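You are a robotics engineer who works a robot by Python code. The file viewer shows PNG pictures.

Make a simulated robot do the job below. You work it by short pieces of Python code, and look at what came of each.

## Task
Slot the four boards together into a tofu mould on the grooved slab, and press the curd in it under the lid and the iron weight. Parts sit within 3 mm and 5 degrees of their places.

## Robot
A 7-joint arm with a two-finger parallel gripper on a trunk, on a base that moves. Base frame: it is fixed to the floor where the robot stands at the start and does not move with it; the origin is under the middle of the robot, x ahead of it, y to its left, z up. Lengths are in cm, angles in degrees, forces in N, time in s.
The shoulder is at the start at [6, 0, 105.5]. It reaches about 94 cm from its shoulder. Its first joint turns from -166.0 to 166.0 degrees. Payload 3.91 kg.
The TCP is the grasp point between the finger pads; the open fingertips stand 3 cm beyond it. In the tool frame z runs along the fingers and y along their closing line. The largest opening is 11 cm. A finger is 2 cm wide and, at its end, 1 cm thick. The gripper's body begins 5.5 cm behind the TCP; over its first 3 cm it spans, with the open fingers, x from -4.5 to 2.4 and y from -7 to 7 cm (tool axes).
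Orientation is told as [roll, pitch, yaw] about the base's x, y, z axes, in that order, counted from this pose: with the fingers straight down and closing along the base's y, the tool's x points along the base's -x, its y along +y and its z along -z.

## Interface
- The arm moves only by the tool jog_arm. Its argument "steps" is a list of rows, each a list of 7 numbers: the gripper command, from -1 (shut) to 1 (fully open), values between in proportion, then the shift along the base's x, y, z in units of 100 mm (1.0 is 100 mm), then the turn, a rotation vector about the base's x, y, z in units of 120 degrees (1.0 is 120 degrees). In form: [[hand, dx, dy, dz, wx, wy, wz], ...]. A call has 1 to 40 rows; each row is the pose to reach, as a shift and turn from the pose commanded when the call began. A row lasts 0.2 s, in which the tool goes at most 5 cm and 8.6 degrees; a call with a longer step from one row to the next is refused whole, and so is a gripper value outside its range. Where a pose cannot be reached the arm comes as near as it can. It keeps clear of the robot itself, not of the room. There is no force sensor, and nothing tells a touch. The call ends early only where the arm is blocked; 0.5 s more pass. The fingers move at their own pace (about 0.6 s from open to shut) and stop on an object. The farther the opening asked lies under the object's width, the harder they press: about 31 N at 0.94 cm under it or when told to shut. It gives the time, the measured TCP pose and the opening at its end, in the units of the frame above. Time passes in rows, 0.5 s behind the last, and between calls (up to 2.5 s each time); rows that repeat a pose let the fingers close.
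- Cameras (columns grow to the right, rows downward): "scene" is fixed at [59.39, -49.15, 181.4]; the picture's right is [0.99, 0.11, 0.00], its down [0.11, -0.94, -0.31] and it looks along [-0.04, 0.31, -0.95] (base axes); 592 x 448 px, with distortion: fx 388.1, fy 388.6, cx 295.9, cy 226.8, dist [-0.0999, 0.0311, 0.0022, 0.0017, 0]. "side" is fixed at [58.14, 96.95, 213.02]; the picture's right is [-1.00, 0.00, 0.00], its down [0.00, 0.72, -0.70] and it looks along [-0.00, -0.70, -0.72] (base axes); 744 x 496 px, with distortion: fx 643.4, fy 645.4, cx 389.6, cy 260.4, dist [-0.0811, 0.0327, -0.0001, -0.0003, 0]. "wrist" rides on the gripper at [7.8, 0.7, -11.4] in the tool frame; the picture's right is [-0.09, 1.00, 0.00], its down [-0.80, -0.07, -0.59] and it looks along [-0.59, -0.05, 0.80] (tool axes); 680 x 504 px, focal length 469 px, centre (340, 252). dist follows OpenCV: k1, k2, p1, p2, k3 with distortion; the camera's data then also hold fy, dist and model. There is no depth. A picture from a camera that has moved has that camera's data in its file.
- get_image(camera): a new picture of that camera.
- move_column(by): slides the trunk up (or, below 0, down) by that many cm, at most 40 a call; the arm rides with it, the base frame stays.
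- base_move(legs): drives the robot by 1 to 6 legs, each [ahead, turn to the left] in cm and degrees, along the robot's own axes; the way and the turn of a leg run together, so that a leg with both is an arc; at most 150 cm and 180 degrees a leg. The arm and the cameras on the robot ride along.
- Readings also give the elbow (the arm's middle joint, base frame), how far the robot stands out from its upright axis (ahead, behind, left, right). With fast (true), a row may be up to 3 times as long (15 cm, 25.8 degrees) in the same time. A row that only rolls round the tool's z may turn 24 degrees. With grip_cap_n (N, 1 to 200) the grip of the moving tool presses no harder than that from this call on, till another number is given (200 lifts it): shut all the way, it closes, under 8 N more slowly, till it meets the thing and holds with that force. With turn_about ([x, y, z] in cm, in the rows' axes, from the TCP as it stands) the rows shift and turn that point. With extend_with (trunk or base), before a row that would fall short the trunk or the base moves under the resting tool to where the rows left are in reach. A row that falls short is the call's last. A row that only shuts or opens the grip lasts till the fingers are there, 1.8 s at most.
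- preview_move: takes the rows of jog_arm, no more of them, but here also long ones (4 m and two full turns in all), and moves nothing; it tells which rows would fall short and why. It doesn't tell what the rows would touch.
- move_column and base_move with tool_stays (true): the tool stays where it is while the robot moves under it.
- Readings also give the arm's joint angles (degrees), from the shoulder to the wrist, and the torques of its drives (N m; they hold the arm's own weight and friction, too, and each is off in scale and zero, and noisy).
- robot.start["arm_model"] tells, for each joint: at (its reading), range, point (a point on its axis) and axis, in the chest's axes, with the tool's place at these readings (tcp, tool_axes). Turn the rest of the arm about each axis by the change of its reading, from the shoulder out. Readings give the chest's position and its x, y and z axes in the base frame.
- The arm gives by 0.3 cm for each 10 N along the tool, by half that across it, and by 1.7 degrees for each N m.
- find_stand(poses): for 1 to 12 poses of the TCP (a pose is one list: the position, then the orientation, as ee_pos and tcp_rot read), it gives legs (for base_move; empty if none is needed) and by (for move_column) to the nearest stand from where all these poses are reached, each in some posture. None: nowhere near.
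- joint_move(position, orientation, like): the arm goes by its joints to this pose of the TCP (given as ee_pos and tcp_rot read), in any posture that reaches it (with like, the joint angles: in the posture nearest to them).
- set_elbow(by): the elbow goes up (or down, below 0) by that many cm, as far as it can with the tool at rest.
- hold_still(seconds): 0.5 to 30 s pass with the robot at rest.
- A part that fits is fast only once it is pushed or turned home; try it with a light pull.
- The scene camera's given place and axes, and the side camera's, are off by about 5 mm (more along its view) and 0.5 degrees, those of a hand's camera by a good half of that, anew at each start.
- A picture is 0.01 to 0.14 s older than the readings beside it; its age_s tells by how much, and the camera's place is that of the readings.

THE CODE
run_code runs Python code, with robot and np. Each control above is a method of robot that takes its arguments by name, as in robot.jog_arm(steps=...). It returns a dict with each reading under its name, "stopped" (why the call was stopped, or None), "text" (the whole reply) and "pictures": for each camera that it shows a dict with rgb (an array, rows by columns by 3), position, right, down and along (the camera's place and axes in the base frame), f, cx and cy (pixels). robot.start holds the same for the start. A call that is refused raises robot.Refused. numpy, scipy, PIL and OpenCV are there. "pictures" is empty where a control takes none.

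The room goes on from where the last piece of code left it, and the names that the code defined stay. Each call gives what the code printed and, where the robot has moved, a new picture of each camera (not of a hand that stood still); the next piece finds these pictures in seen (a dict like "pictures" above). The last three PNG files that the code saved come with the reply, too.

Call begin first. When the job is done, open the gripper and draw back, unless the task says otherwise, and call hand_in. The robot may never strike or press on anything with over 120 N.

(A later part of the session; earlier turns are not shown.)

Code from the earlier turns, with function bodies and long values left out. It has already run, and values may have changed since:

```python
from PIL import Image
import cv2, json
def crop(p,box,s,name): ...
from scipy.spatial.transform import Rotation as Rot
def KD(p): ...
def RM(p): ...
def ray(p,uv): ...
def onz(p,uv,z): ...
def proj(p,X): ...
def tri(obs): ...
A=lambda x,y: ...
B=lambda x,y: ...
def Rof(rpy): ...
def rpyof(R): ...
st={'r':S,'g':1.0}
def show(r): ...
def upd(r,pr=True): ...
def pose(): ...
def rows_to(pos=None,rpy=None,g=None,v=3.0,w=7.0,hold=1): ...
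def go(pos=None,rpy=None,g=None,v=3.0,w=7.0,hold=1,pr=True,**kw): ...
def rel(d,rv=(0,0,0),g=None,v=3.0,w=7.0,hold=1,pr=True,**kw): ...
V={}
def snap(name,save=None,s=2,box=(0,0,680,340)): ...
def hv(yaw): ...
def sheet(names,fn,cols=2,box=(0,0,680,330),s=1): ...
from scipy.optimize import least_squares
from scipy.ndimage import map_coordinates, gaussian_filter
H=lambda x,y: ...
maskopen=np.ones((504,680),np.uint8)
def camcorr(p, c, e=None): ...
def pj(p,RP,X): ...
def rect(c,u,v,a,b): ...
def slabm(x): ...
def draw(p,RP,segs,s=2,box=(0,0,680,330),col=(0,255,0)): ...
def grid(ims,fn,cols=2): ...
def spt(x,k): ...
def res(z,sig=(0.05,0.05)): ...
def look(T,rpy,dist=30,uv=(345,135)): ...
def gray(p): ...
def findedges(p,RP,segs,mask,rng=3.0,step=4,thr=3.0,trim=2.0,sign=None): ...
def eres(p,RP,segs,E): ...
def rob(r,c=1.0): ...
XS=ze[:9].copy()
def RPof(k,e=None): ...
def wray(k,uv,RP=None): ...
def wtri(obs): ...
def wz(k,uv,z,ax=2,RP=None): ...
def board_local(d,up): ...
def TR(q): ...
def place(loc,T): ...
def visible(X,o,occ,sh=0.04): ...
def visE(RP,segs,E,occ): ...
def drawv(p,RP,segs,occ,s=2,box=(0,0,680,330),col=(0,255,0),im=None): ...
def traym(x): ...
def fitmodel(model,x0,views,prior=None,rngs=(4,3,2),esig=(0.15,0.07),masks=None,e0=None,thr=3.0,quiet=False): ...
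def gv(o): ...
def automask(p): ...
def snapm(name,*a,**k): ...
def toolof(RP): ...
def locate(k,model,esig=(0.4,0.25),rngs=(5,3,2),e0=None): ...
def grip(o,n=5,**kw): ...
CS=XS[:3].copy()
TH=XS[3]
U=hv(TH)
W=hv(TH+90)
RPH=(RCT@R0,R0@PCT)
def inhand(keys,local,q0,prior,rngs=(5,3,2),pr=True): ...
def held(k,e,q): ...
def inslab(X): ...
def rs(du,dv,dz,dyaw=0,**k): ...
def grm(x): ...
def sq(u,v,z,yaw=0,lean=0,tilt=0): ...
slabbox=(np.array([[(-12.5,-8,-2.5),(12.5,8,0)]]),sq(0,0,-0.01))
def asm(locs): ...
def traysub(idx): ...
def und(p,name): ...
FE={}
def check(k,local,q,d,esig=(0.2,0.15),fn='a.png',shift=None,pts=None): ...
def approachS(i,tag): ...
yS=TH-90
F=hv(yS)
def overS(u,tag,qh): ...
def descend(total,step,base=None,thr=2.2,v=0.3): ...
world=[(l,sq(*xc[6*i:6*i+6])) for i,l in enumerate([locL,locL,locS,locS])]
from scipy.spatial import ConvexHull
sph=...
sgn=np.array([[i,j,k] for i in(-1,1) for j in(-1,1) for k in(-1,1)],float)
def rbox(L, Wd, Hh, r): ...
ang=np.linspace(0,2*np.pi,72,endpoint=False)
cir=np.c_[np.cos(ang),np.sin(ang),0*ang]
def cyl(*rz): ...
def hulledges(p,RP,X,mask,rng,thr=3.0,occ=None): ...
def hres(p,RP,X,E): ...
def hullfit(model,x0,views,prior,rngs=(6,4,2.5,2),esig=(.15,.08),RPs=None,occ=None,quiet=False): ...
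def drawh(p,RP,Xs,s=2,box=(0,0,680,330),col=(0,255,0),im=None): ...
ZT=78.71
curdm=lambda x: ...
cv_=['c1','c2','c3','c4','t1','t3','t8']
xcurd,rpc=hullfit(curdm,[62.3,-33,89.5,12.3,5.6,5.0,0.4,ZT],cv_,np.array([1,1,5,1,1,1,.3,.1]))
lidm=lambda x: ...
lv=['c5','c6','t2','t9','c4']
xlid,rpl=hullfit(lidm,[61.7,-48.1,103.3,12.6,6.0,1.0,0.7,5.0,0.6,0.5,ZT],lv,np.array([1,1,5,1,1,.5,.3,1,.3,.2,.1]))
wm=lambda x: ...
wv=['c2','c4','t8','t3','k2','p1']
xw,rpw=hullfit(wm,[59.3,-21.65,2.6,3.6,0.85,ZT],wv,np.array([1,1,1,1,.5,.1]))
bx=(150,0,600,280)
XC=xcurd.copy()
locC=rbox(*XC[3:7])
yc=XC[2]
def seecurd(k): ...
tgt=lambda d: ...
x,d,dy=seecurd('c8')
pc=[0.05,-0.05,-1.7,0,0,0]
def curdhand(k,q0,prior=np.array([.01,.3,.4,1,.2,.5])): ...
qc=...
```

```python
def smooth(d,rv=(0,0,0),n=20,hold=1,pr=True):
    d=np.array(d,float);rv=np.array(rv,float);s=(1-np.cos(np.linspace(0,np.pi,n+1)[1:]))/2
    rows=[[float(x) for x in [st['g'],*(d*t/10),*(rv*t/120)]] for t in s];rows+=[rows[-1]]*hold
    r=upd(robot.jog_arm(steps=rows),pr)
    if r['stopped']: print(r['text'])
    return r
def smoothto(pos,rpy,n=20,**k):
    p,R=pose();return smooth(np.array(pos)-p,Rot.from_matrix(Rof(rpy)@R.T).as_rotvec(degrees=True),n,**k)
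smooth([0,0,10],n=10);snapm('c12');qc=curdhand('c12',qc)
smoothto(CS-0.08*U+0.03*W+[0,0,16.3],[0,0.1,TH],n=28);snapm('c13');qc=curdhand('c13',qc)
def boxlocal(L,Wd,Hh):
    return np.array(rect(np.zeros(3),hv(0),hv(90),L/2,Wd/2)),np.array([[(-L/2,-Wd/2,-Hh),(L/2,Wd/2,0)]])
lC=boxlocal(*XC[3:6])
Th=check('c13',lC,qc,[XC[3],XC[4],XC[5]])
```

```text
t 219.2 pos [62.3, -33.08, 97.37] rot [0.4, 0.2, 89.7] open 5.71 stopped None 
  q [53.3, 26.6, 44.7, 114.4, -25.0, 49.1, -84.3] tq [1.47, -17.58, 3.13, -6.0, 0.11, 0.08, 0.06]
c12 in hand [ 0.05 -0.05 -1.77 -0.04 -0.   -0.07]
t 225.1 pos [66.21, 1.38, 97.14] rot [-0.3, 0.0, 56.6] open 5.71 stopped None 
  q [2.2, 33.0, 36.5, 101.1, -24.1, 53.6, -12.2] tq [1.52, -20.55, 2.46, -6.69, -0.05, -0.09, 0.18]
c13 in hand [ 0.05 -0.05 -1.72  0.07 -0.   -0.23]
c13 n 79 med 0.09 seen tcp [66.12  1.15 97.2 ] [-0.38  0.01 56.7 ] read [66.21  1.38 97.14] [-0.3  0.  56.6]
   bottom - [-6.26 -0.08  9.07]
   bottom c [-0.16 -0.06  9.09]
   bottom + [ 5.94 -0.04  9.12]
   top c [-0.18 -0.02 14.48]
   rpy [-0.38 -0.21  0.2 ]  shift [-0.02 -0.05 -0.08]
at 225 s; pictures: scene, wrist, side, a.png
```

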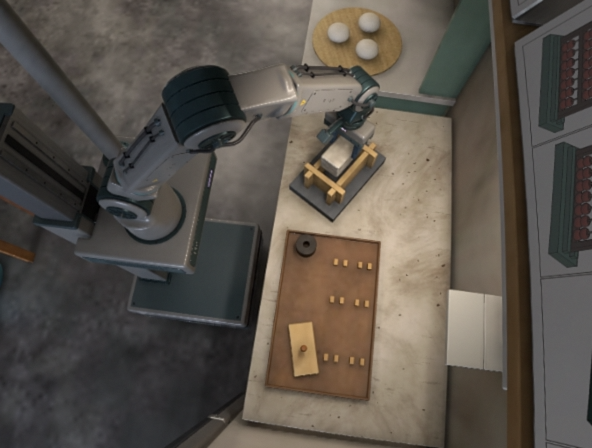

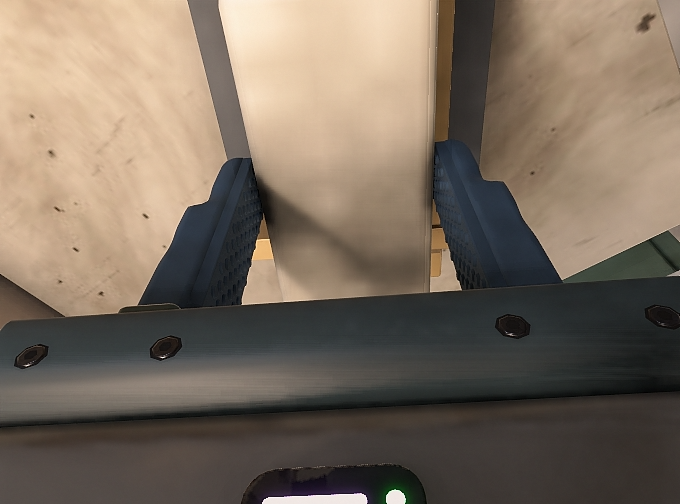

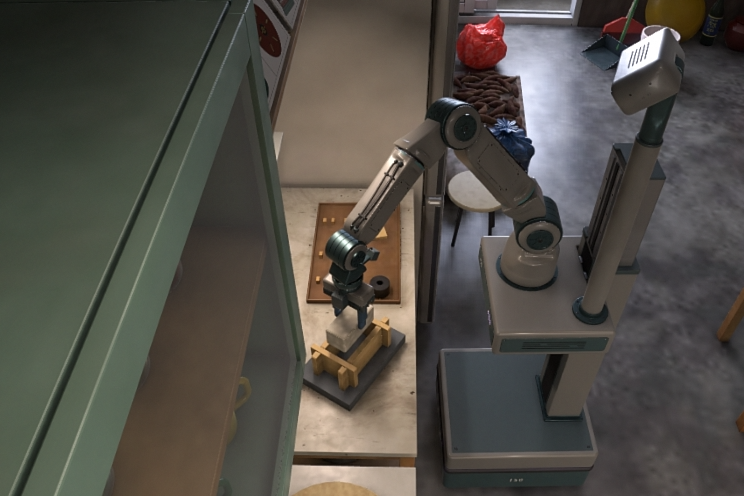

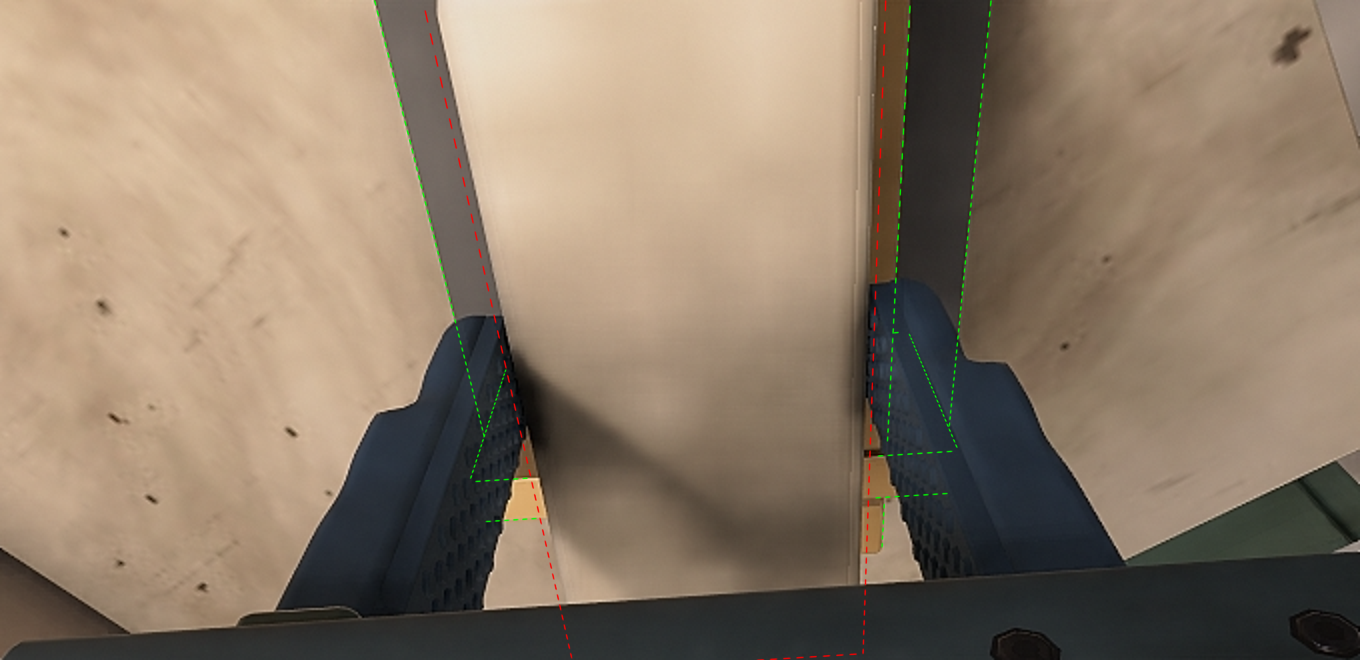

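```python
rel(0.11*U+0.03*W,0.3*U+0.15*W+np.array([0,0,-0.2]),hold=0,pr=False)
smooth([0,0,-1.7],n=5,hold=2);snapm('c14');qc=curdhand('c14',qc)
Th=check('c14',lC,qc,XC[3:6],fn=None)
def fixedview(Xs=None,fn='b.png'):
    ims=[]
    segs=np.concatenate([slabm(XS)]+[place(l[0],T) for l,T in world]);occ=[(l[1],T) for l,T in world]+[slabbox]
    for cam,bx in(('side',(305,295,405,395)),('scene',(290,120,390,220))):
        p=und(robot.get_image(camera=cam)['pictures'][cam],cam+'x');RP=camcorr(p,FE[cam])
        im=drawv(p,RP,segs,occ,8,bx)
        if Xs is not None: im=drawh(p,RP,Xs,8,bx,(255,0,0),im)
        ims.append(im)
    grid(ims,fn)
fixedview([place(locC,Th)])
```

```text
t 227.1 pos [66.21, 1.39, 95.41] rot [-0.3, 0.0, 56.1] open 5.71 stopped None 
  q [1.2, 34.5, 35.4, 101.7, -25.1, 51.7, -10.8] tq [1.58, -21.05, 2.85, -6.43, 0.12, 0.1, 0.1]
c14 in hand [ 0.05 -0.05 -1.73 -0.   -0.   -0.46]
c14 n 86 med 0.1 seen tcp [66.18  1.32 95.47] [-0.39  0.   56.25] read [66.21  1.39 95.41] [-0.3  0.  56.1]
   bottom - [-6.05  0.02  7.31]
   bottom c [ 0.04 -0.02  7.36]
   bottom + [ 6.14 -0.05  7.4 ]
   top c [ 0.    0.02 12.74]
   rpy [-0.39 -0.46 -0.33]  shift [-0.12 -0.04 -0.07]
at 227 s; pictures: scene, wrist, side, b.png
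```

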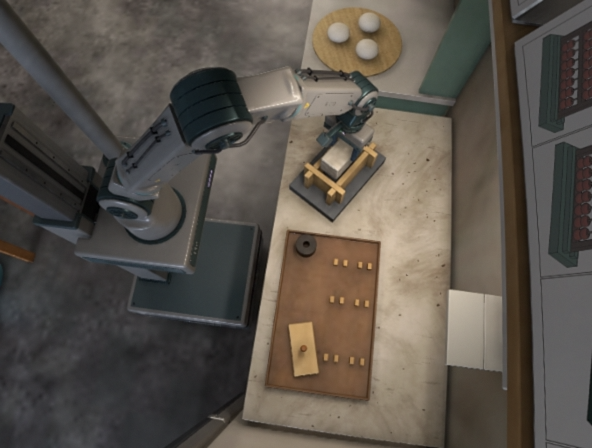

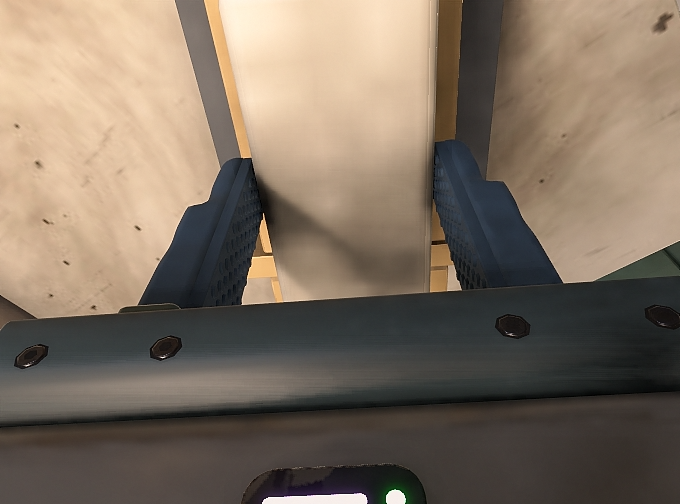

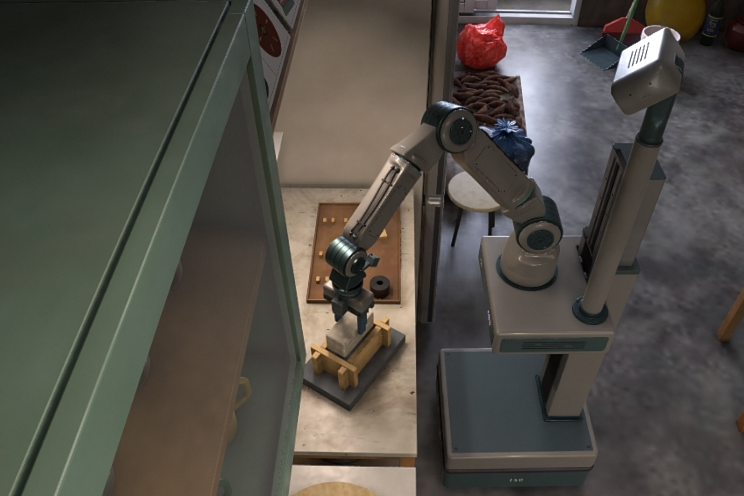

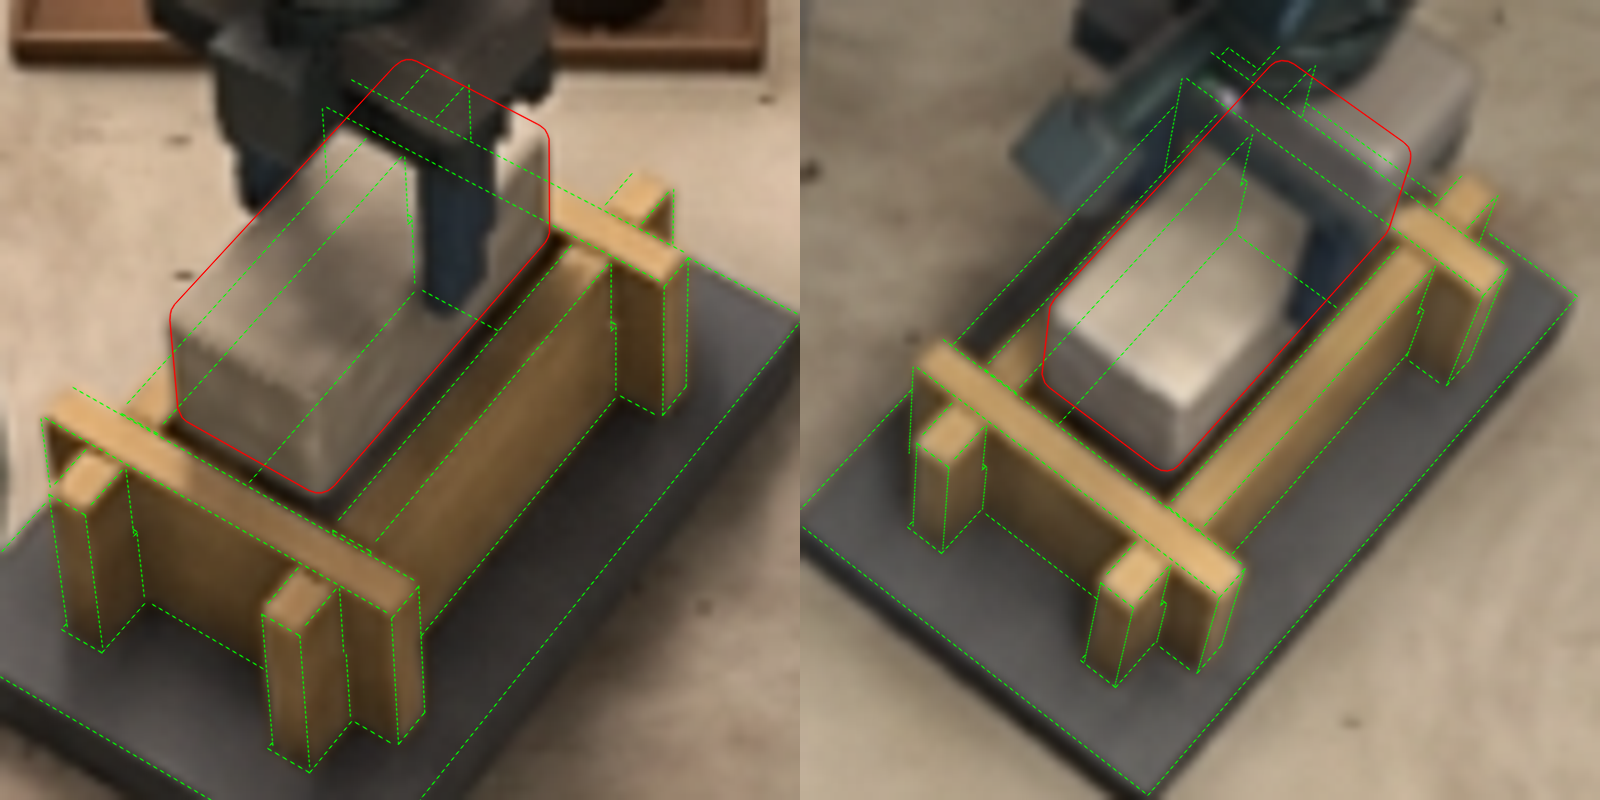

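```python
rel(-0.04*U,(0,0,0.15),hold=0,pr=False)
ok=descend(4.0,1.0,-21.2,thr=2.0,v=0.35);snapm('c15');qc=curdhand('c15',qc)
Th=check('c15',lC,qc,XC[3:6])
```

```text
down 1.0 [66.23, 1.36, 94.43] [-0.3, 0.0, 56.1] tq -21.25 -6.05 -0.09
down 2.0 [66.11, 1.47, 93.62] [-0.3, 0.0, 56.1] tq -22.1 -6.66 -0.08
down 3.0 [66.14, 1.37, 92.42] [-0.3, 0.0, 56.1] tq -21.45 -6.63 0.07
down 4.0 [66.03, 1.36, 91.57] [-0.3, 0.0, 56.1] tq -22.63 -6.33 0.08
c15 in hand [ 0.05 -0.05 -1.71  0.03 -0.   -0.3 ]
c15 n 103 med 0.08 seen tcp [66.09  1.35 91.48] [-0.39 -0.03 56.2 ] read [66.03  1.36 91.57] [-0.3  0.  56.1]
   bottom - [-6.09  0.11  3.36]
   bottom c [0.01 0.08 3.39]
   bottom + [6.11 0.04 3.43]
   top c [-0.02  0.11  8.78]
   rpy [-0.39 -0.33 -0.35]  shift [ 0.02  0.09 -0.04]
at 231 s; pictures: scene, wrist, side, a.png
```

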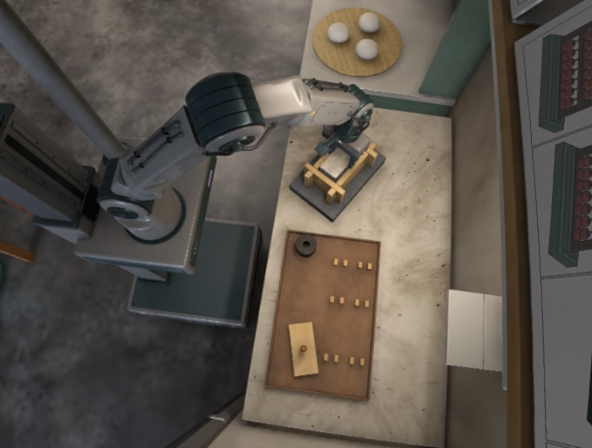

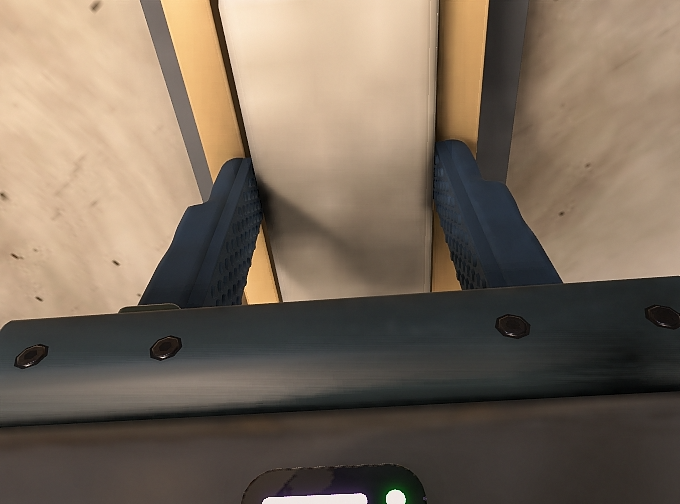

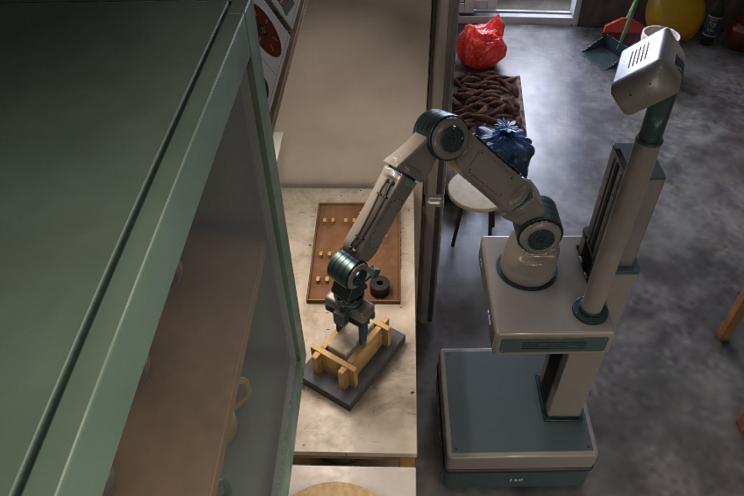

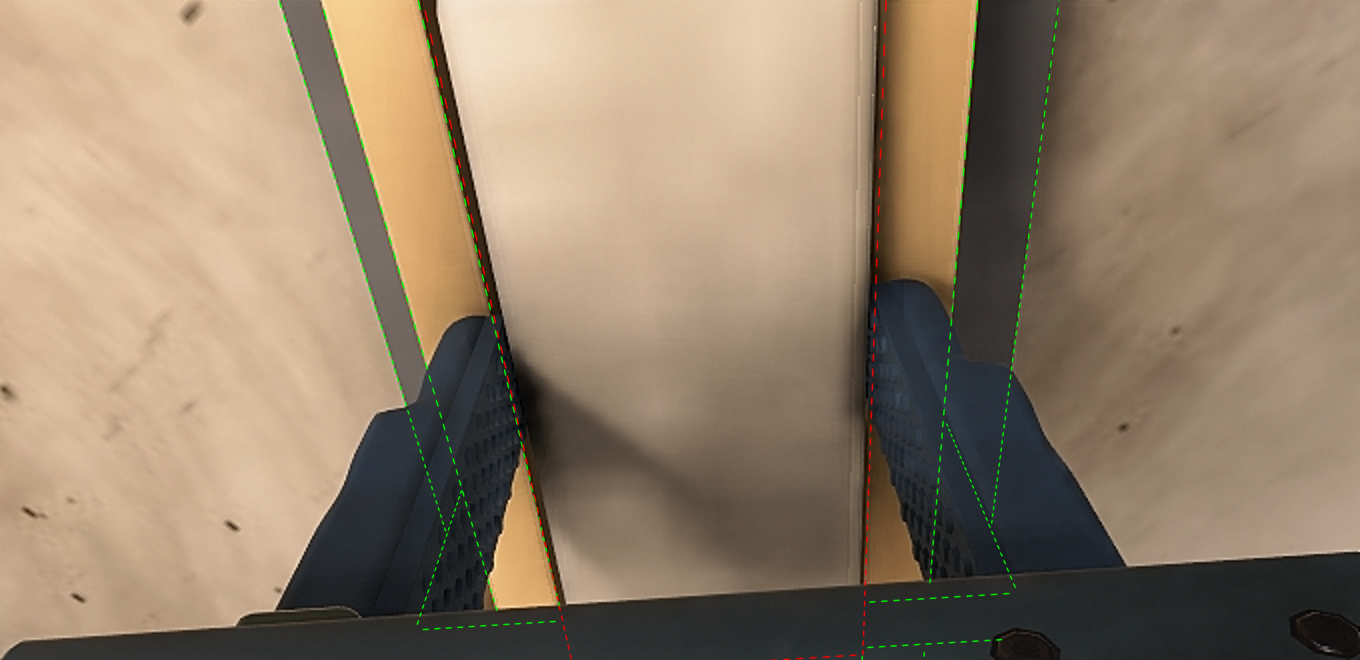

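```python
rs(-0.02,-0.09,0,0.15,hold=0,pr=False)
rs(0,0,-0.42,v=0.2,hold=2)
for cap in(6,4,3,2.4,1.9,1.4,1):
    r=robot.jog_arm(steps=[[-1,0,0,0,0,0,0]]*2,grip_cap_n=cap);upd(r,False)
    snapm('cs');print(cap,r['opening'],r['ee_pos'],r['joint torques'][1]);
    if r['opening']<5.5: break
    q_=curdhand('cs',qc)
    if abs(q_[2]-qc[2])<1: qc=q_
grip(8.0,6,grip_cap_n=30);snapm('c16')
```

```text
t 232.8 pos [66.17, 1.24, 91.04] rot [-0.3, 0.1, 56.5] open 5.71 stopped None 
  q [-0.5, 38.2, 32.8, 103.6, -27.9, 46.3, -9.3] tq [1.2, -22.02, 2.85, -6.22, 0.18, 0.09, 0.06]
6 5.71 [66.2, 1.27, 91.09] -21.42
cs in hand [ 0.05 -0.05 -1.71  0.02 -0.   -0.25]
4 5.71 [66.22, 1.28, 91.06] -21.9
cs in hand [ 0.05 -0.05 -1.71  0.02 -0.   -0.24]
3 5.69 [66.11, 1.33, 91.11] -22.15
cs in hand [ 0.05 -0.05 -1.71  0.02 -0.   -0.23]
2.4 5.69 [66.12, 1.33, 91.11] -21.64
cs in hand [ 0.05 -0.05 -1.71  0.02 -0.   -0.21]
1.9 5.69 [66.12, 1.33, 91.11] -22.11
cs in hand [ 0.05 -0.05 -1.71  0.02 -0.   -0.21]
1.4 5.69 [66.12, 1.33, 91.11] -22.16
cs in hand [ 0.05 -0.05 -1.71  0.02 -0.   -0.22]
1 5.69 [66.12, 1.33, 91.11] -21.99
cs in hand [ 0.05 -0.05 -1.71  0.02 -0.   -0.21]
t 238.2 pos [66.13, 1.35, 91.09] rot [-0.2, 0.2, 56.5] open 8.0 stopped None 
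  q [-0.6, 38.3, 32.7, 103.4, -27.9, 46.5, -9.2] tq [1.15, -20.12, 2.75, -5.28, 0.1, 0.02, 0.12]
at 238 s; pictures: scene, wrist, side
```

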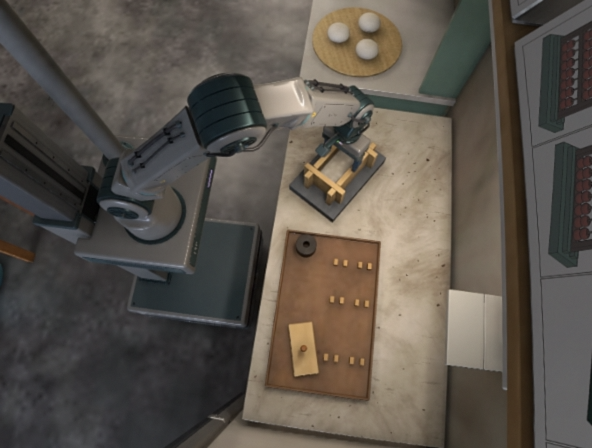

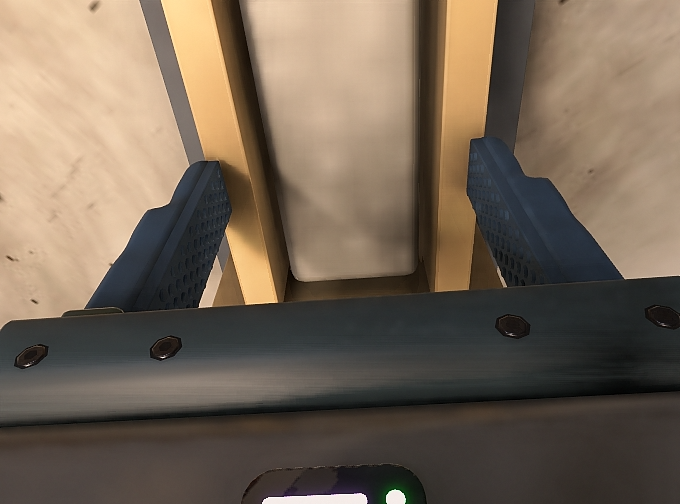

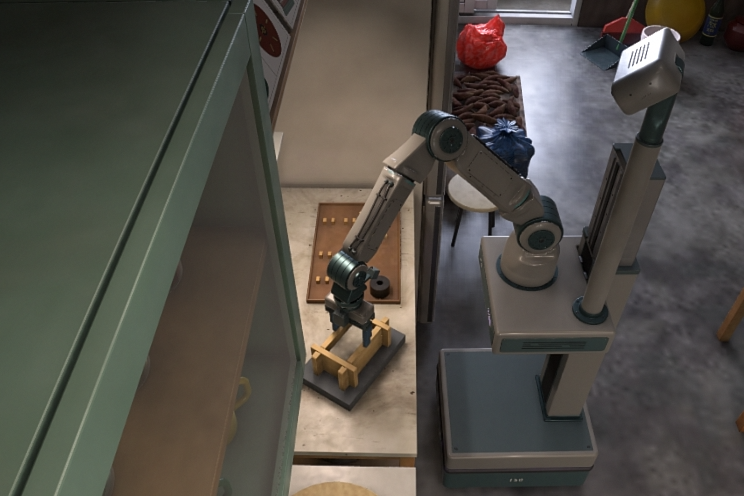

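```python
rs(0,0,4,v=2,hold=0,pr=False)
go(CS-4.0*hv(56.6)+[0,0,17],[0,0,56.6],g=1,hold=2,pr=False);snapm('n1')
go(CS+0.5*hv(10)+[0,0,19],[0,0,10],hold=2,pr=False);snapm('n2')
go(CS+0.5*hv(-33.4)+[0,0,21],[0,0,-33.4],hold=2);snapm('n3')
def worldm():
    return np.concatenate([slabm(XS)]+[place(l[0],T) for l,T in world]),[(l[1],T) for l,T in world]+[slabbox]
vs=['n1','n2','n3'];sgw,ocw=worldm();cb=(lC[1],sq(0,0,5.38))
RPs=[RPof(k,locate(k,(sgw,ocw+[cb]),(0.25,0.15),(4,3,2))[0]) for k in vs]
cm=lambda x:[place(locC,sq(*x))]
xq,_=hullfit(cm,[0,0,5.38,0],vs,np.array([.4,.4,.2,2]),RPs=RPs,occ=ocw[:4],rngs=(5,3,2))
grid([drawh(V[k],RPs[i],cm(xq),1.6,(100,0,600,310),(255,0,0),drawv(V[k],RPs[i],sgw,ocw+[cb],1.6,(100,0,600,310))) for i,k in enumerate(vs)],'a.png')
```

```text
t 244.2 pos [66.69, 1.13, 102.11] rot [-0.3, -0.1, -33.4] open 11.0 stopped None 
  q [-11.5, 26.4, 17.0, 96.9, -9.0, 58.3, 65.0] tq [1.4, -19.6, 0.66, -6.2, 0.08, -0.05, 0.02]
n1 n 533 med 0.11 seen tcp [64.   -2.13 97.95] [ 0.21 -0.01 56.7 ] read [64.1  -2.06 97.88] [ 0.5 -0.2 56.7]
n2 n 591 med 0.1 seen tcp [ 66.68   1.37 100.09] [-0.13  0.05  9.76] read [ 66.76   1.29 100.09] [0.  0.1 9.8]
n3 n 490 med 0.11 seen tcp [ 66.71   1.12 102.03] [ -0.32  -0.13 -33.31] read [ 66.69   1.13 102.11] [ -0.3  -0.1 -33.4]
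cost 28.9 317 x [-0.06 -0.07  5.41  0.14] 
   sd [0.01 0.   0.01 0.06]
at 244 s; pictures: scene, wrist, side, a.png
```

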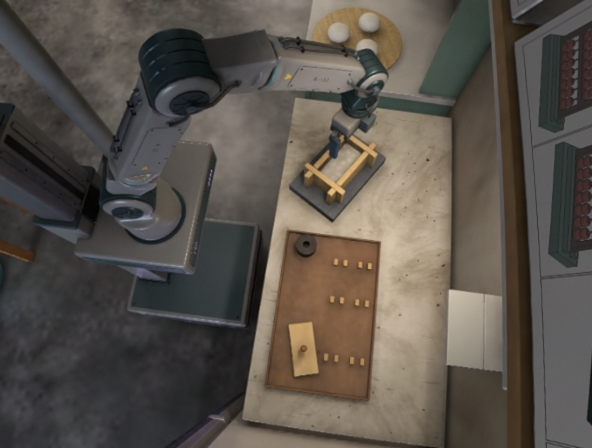

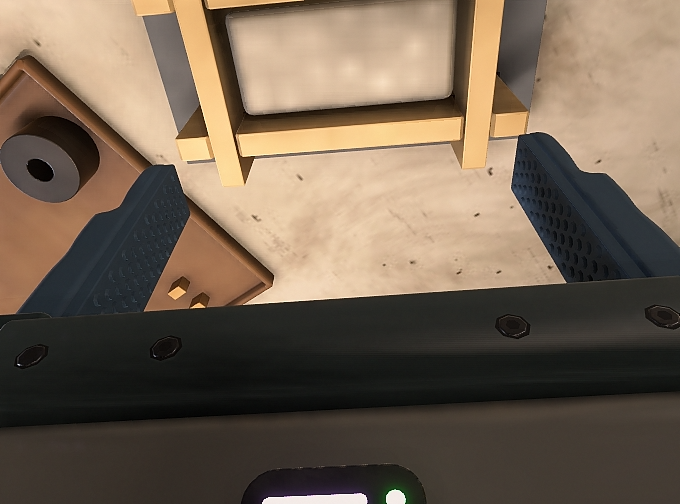

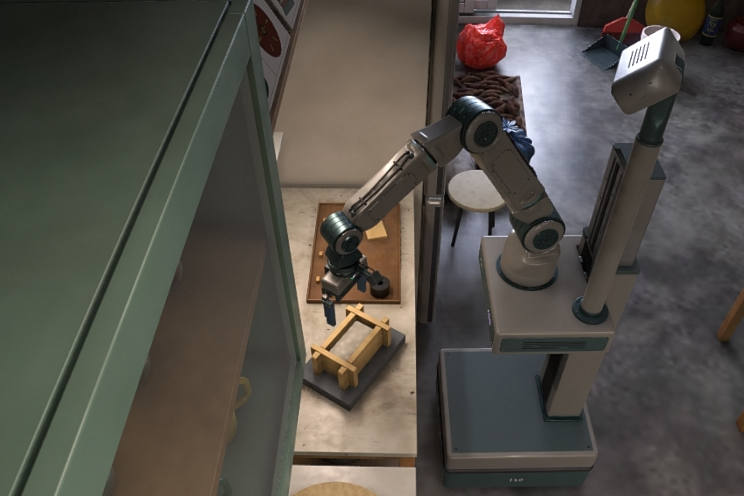

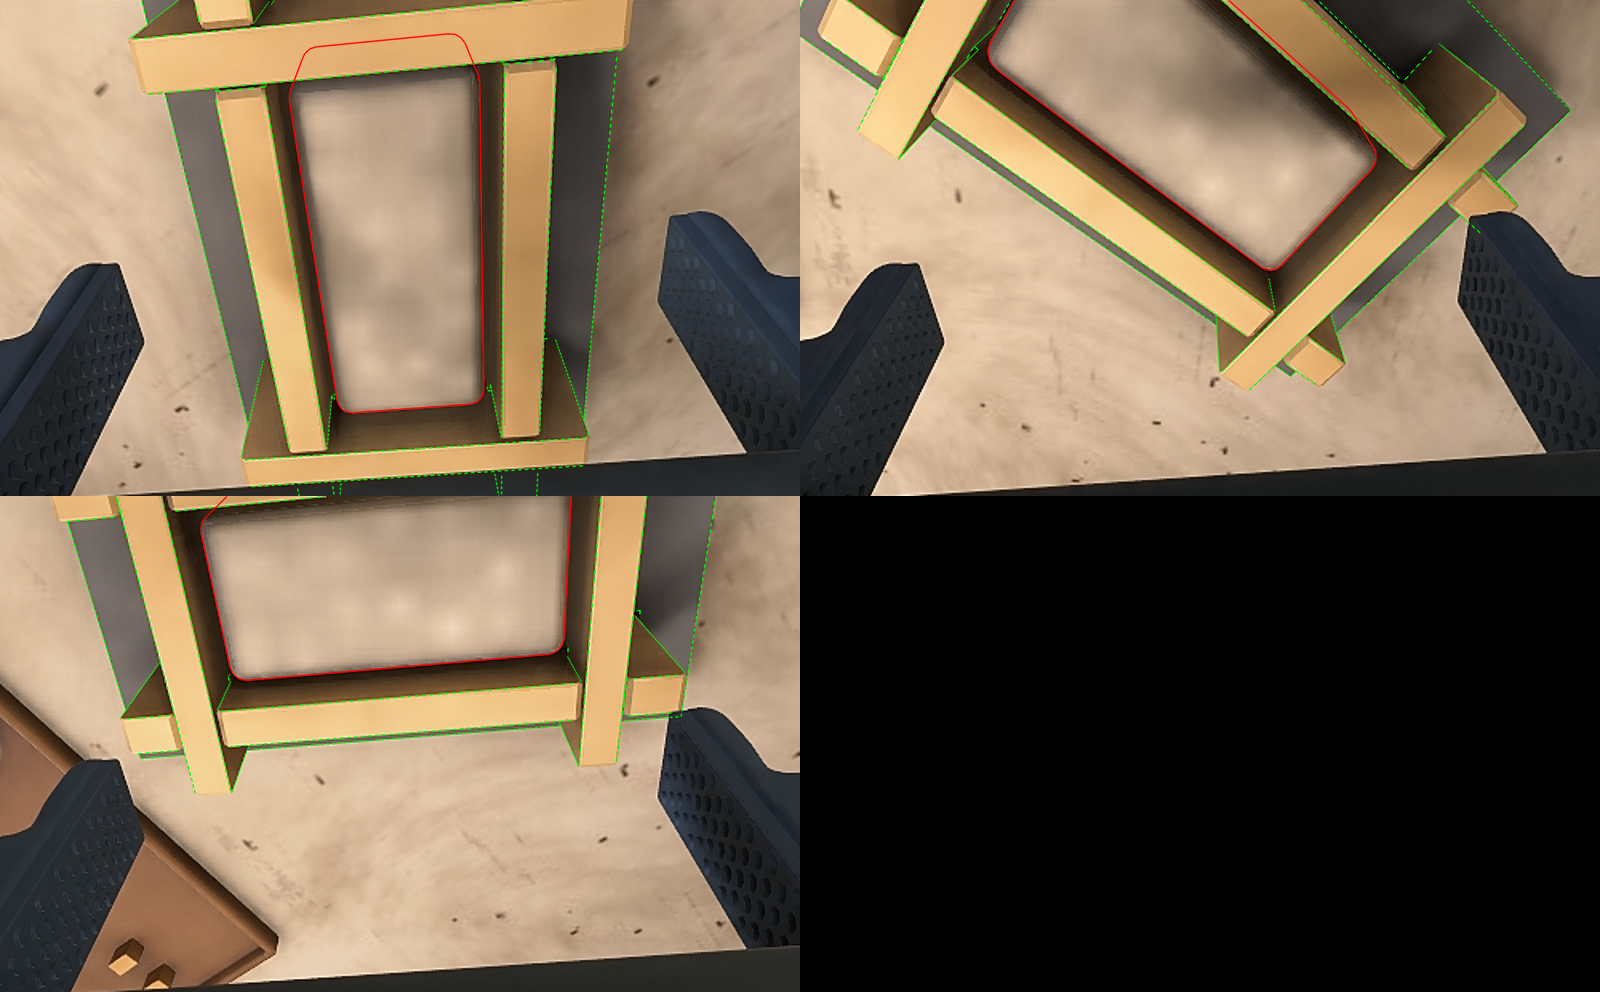

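```python
def lidloc(x): # L,W,peg r,peg h,taper h,top r ; origin top centre of plate
    c=0.08;P=np.array([[i*(x[0]/2-a),j*(x[1]/2-b),0] for i in(-1,1) for j in(-1,1) for a,b in((0,c),(c,0))])
    return [P,cyl((x[2],0),(x[2],x[3]-x[4]),(x[5],x[3]))]
lidm2=lambda x:[place(X,TR(x[:4])) for X in lidloc(x[4:])]
lv=['c5','c6','t2','t9','c4','g3b','j1']
xl,rpl=hullfit(lidm2,[61.76,-48.23,79.7,103.55,12.6,6.0,0.79,5.0,0.44,0.54],lv,np.array([1,1,.5,3,1,1,.3,1,.3,.2]),rngs=(4,2.5,2))
yl=xl[3]-90
go([xl[0],xl[1],97],[0,0,yl],g=gv(4.5),pr=False)
go([xl[0],xl[1],89.5],[0,0,yl],hold=2);snapm('l1')
def seelid(k):
    x,_=hullfit(lambda x:lidm2(np.r_[x,xl[4:]]),xl[:4],[k],np.array([.3,.3,.15,1]),RPs=[RPof(k)],rngs=(6,4,2),quiet=True)
    P,R=toolof(RPof(k));d=x[:3]-P;print(k,'lid - tcp',d,'dyaw',x[3]-90-rpyof(R)[2],'rpy',rpyof(R));return x,d
x,d=seelid('l1')
grid([drawh(V['l1'],RPof('l1'),lidm2(np.r_[x,xl[4:]]),1.6,(100,0,600,310)),drawh(V['g3b'],rpl[5],lidm2(xl),1.6,(0,0,500,310))],'a.png')
```

```text
cost 58.8 1103 x [ 61.65 -48.15  79.9  103.56  12.57   5.94   0.79   5.19   0.5    0.45] 
   sd [0.04 0.05 0.09 0.07 0.04 0.02 0.   0.11 0.11 0.09]
t 249.3 pos [61.76, -48.16, 89.48] rot [0.2, 0.1, 14.0] open 4.54 stopped None 
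  q [44.8, 36.2, 14.4, 104.5, -12.9, 41.1, -37.3] tq [1.39, -20.68, 0.47, -4.89, 0.09, -0.04, 0.05]
l1 lid - tcp [-0.3   0.07 -9.56] dyaw -0.41371763384125515 rpy [ 0.19  0.06 14.01]
at 249 s; pictures: scene, wrist, side, a.png
```

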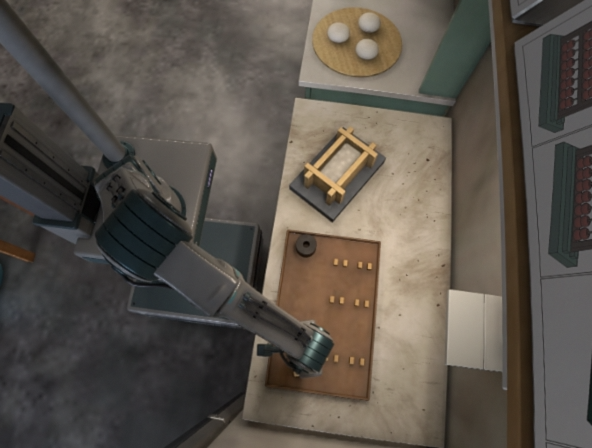

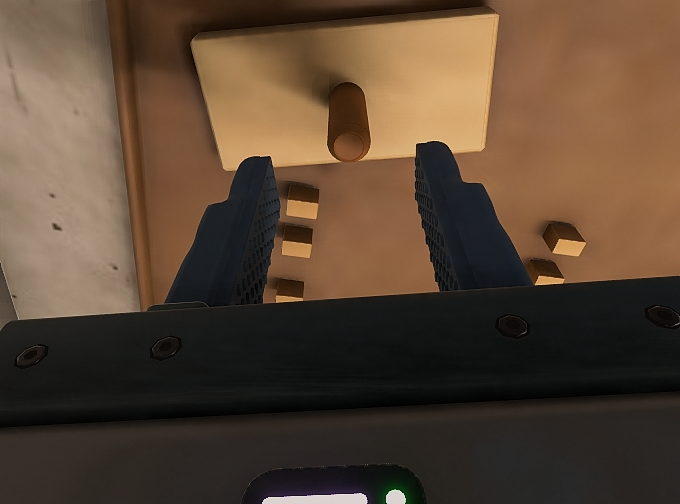

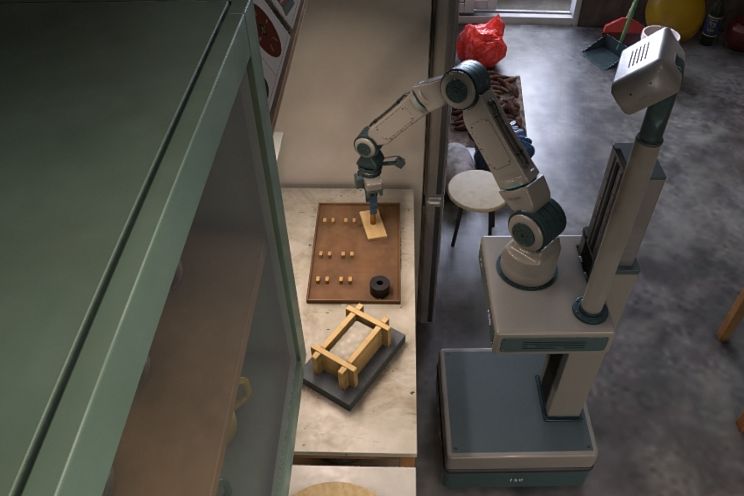

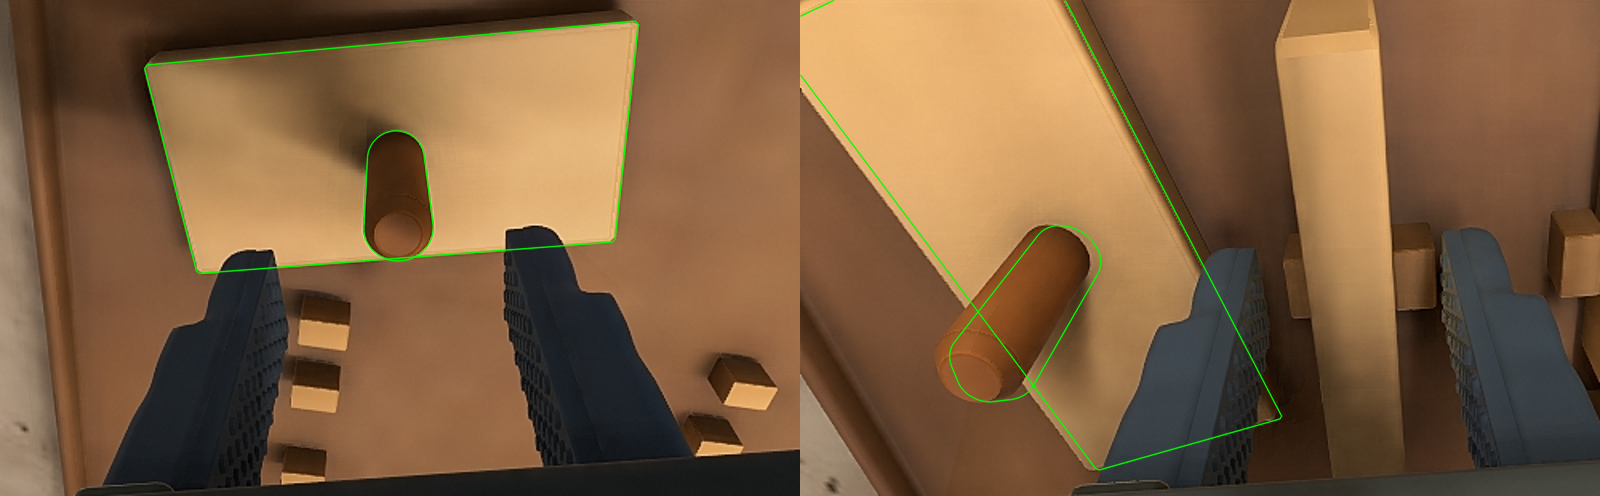

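```python
off=-0.08*hv(yl)+0.055*hv(yl+90)
rel([d[0]+off[0],d[1]+off[1],-0.5],(0,0,-0.4),hold=0,pr=False)
rel([0,0,-5.05],v=1.2,hold=2);snapm('l2');x,d=seelid('l2')
if np.linalg.norm((d+off)[:2])>0.08: rel([d[0]+off[0],d[1]+off[1],0],hold=1)
grip(0,10,grip_cap_n=200)
rel([0,0,2],v=0.6,hold=2);snapm('l3')
locLid=lidloc(xl[4:])
def lidhand(k,q0):
    x,_=hullfit(lambda q:[place(locLid[0],TR(q))],q0,[k],np.array([.3,.3,.3,3,1,1]),RPs=[RPH],rngs=(6,4,2));return x
ql=lidhand('l3',[0.08,-0.05,-4,90,0,0])
Image.fromarray(drawh(V['l3'],RPH,[place(X,TR(ql)) for X in locLid])).save('a.png')
```

```text
t 251.3 pos [61.36, -48.04, 83.93] rot [0.2, 0.2, 13.4] open 4.54 stopped None 
  q [43.5, 41.7, 12.2, 105.9, -14.5, 34.1, -35.7] tq [1.45, -22.06, 0.3, -4.02, 0.02, -0.12, 0.14]
l2 lid - tcp [ 0.16  0.01 -4.  ] dyaw 0.04129581086029255 rpy [ 0.17  0.06 13.43]
t 253.7 pos [61.36, -48.05, 83.91] rot [0.1, 0.2, 13.4] open 1.48 stopped None 
  q [43.5, 41.7, 12.2, 105.9, -14.5, 34.1, -35.6] tq [1.49, -21.89, 0.33, -4.53, 0.12, -0.09, 0.09]
t 255.0 pos [61.55, -48.02, 85.85] rot [0.2, 0.2, 13.4] open 1.48 stopped None 
  q [43.9, 39.5, 12.9, 105.7, -13.7, 36.5, -36.2] tq [1.46, -21.12, 0.51, -5.15, 0.02, -0.06, 0.15]
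cost 17.1 218 x [ 0.19 -0.05 -3.98 89.95  0.04  0.29] 
   sd [0.   0.01 0.01 0.08 0.14 0.21]
at 255 s; pictures: scene, wrist, side, a.png
```

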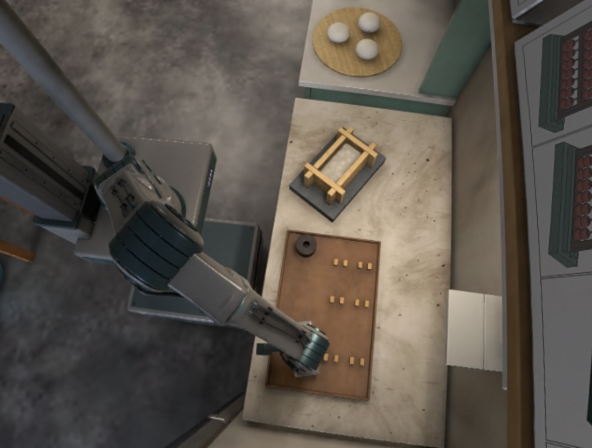

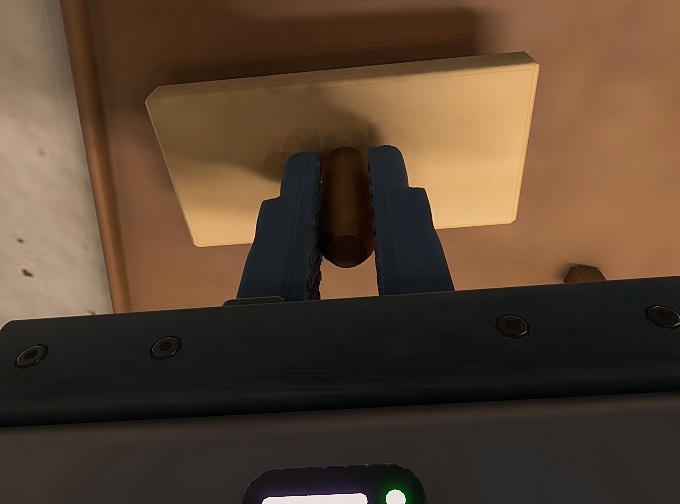

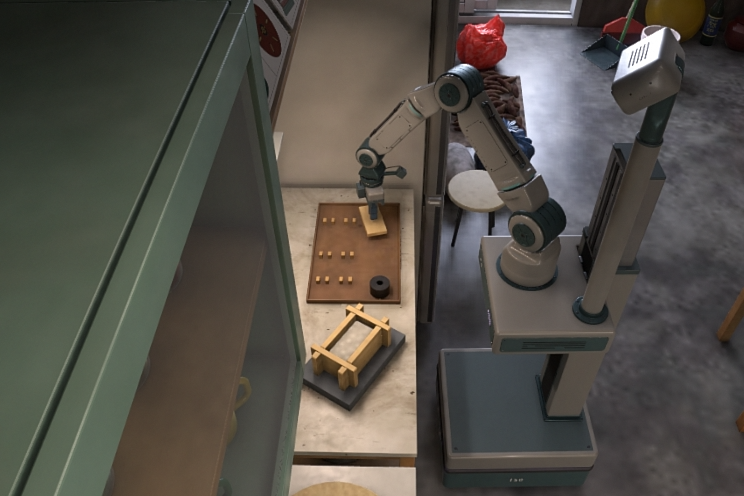

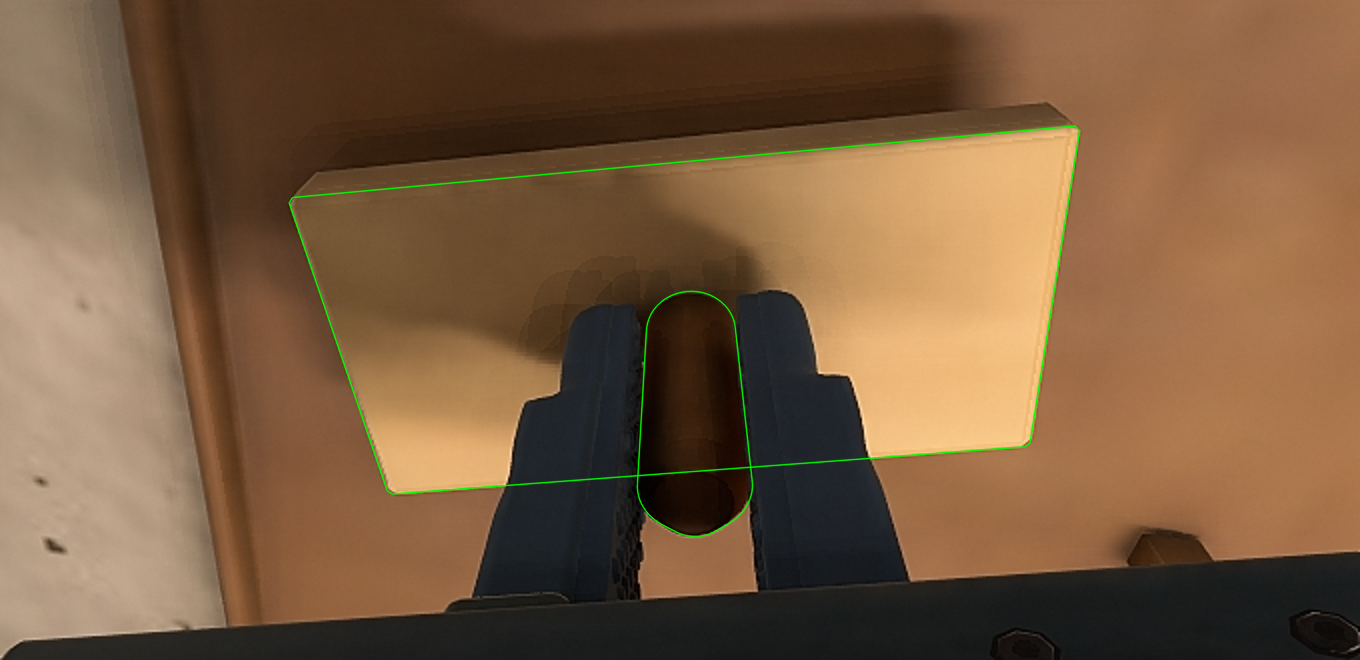

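```python
smooth([0,0,12],n=8,pr=False)
G=CS-0.04*U-0.02*W-0.19*F+0.05*U
smoothto(G+[0,0,16.8],[0,0,yS],n=24,pr=False)
go(G+[0,0,13.1],[0,0,yS],v=1.2,hold=2);snapm('l4');ql=lidhand('l4',ql)
lLid=boxlocal(xl[4],xl[5],1.2);dLid=[xl[4],xl[5],1.2]
curdw=((np.zeros((0,2,3)),lC[1]),sq(-0.06,-0.07,5.41,0.14))
world=world[:4]+[curdw]
Th=check('l4',lLid,ql,dLid)
```

```text
t 263.5 pos [66.11, 1.5, 94.14] rot [0.1, 0.0, -33.7] open 1.48 stopped None 
  q [-13.8, 32.2, 14.8, 102.2, -10.6, 46.9, 67.3] tq [1.35, -20.49, 0.45, -5.4, -0.01, -0.04, 0.08]
cost 17.0 215 x [ 0.19 -0.03 -4.03 90.24 -0.05  0.1 ] 
   sd [0.   0.01 0.01 0.08 0.15 0.22]
l4 n 463 med 0.12 seen tcp [66.17  1.57 94.08] [  0.04  -0.04 -33.48] read [66.11  1.5  94.14] [  0.1   0.  -33.7]
   bottom - [-6.16  0.02  7.86]
   bottom c [0.13 0.04 7.85]
   bottom + [6.41 0.06 7.85]
   top c [0.13 0.04 9.05]
   rpy [-0.08  0.06  0.19]  shift [-0.11 -0.05  0.09]
at 264 s; pictures: scene, wrist, side, a.png
```

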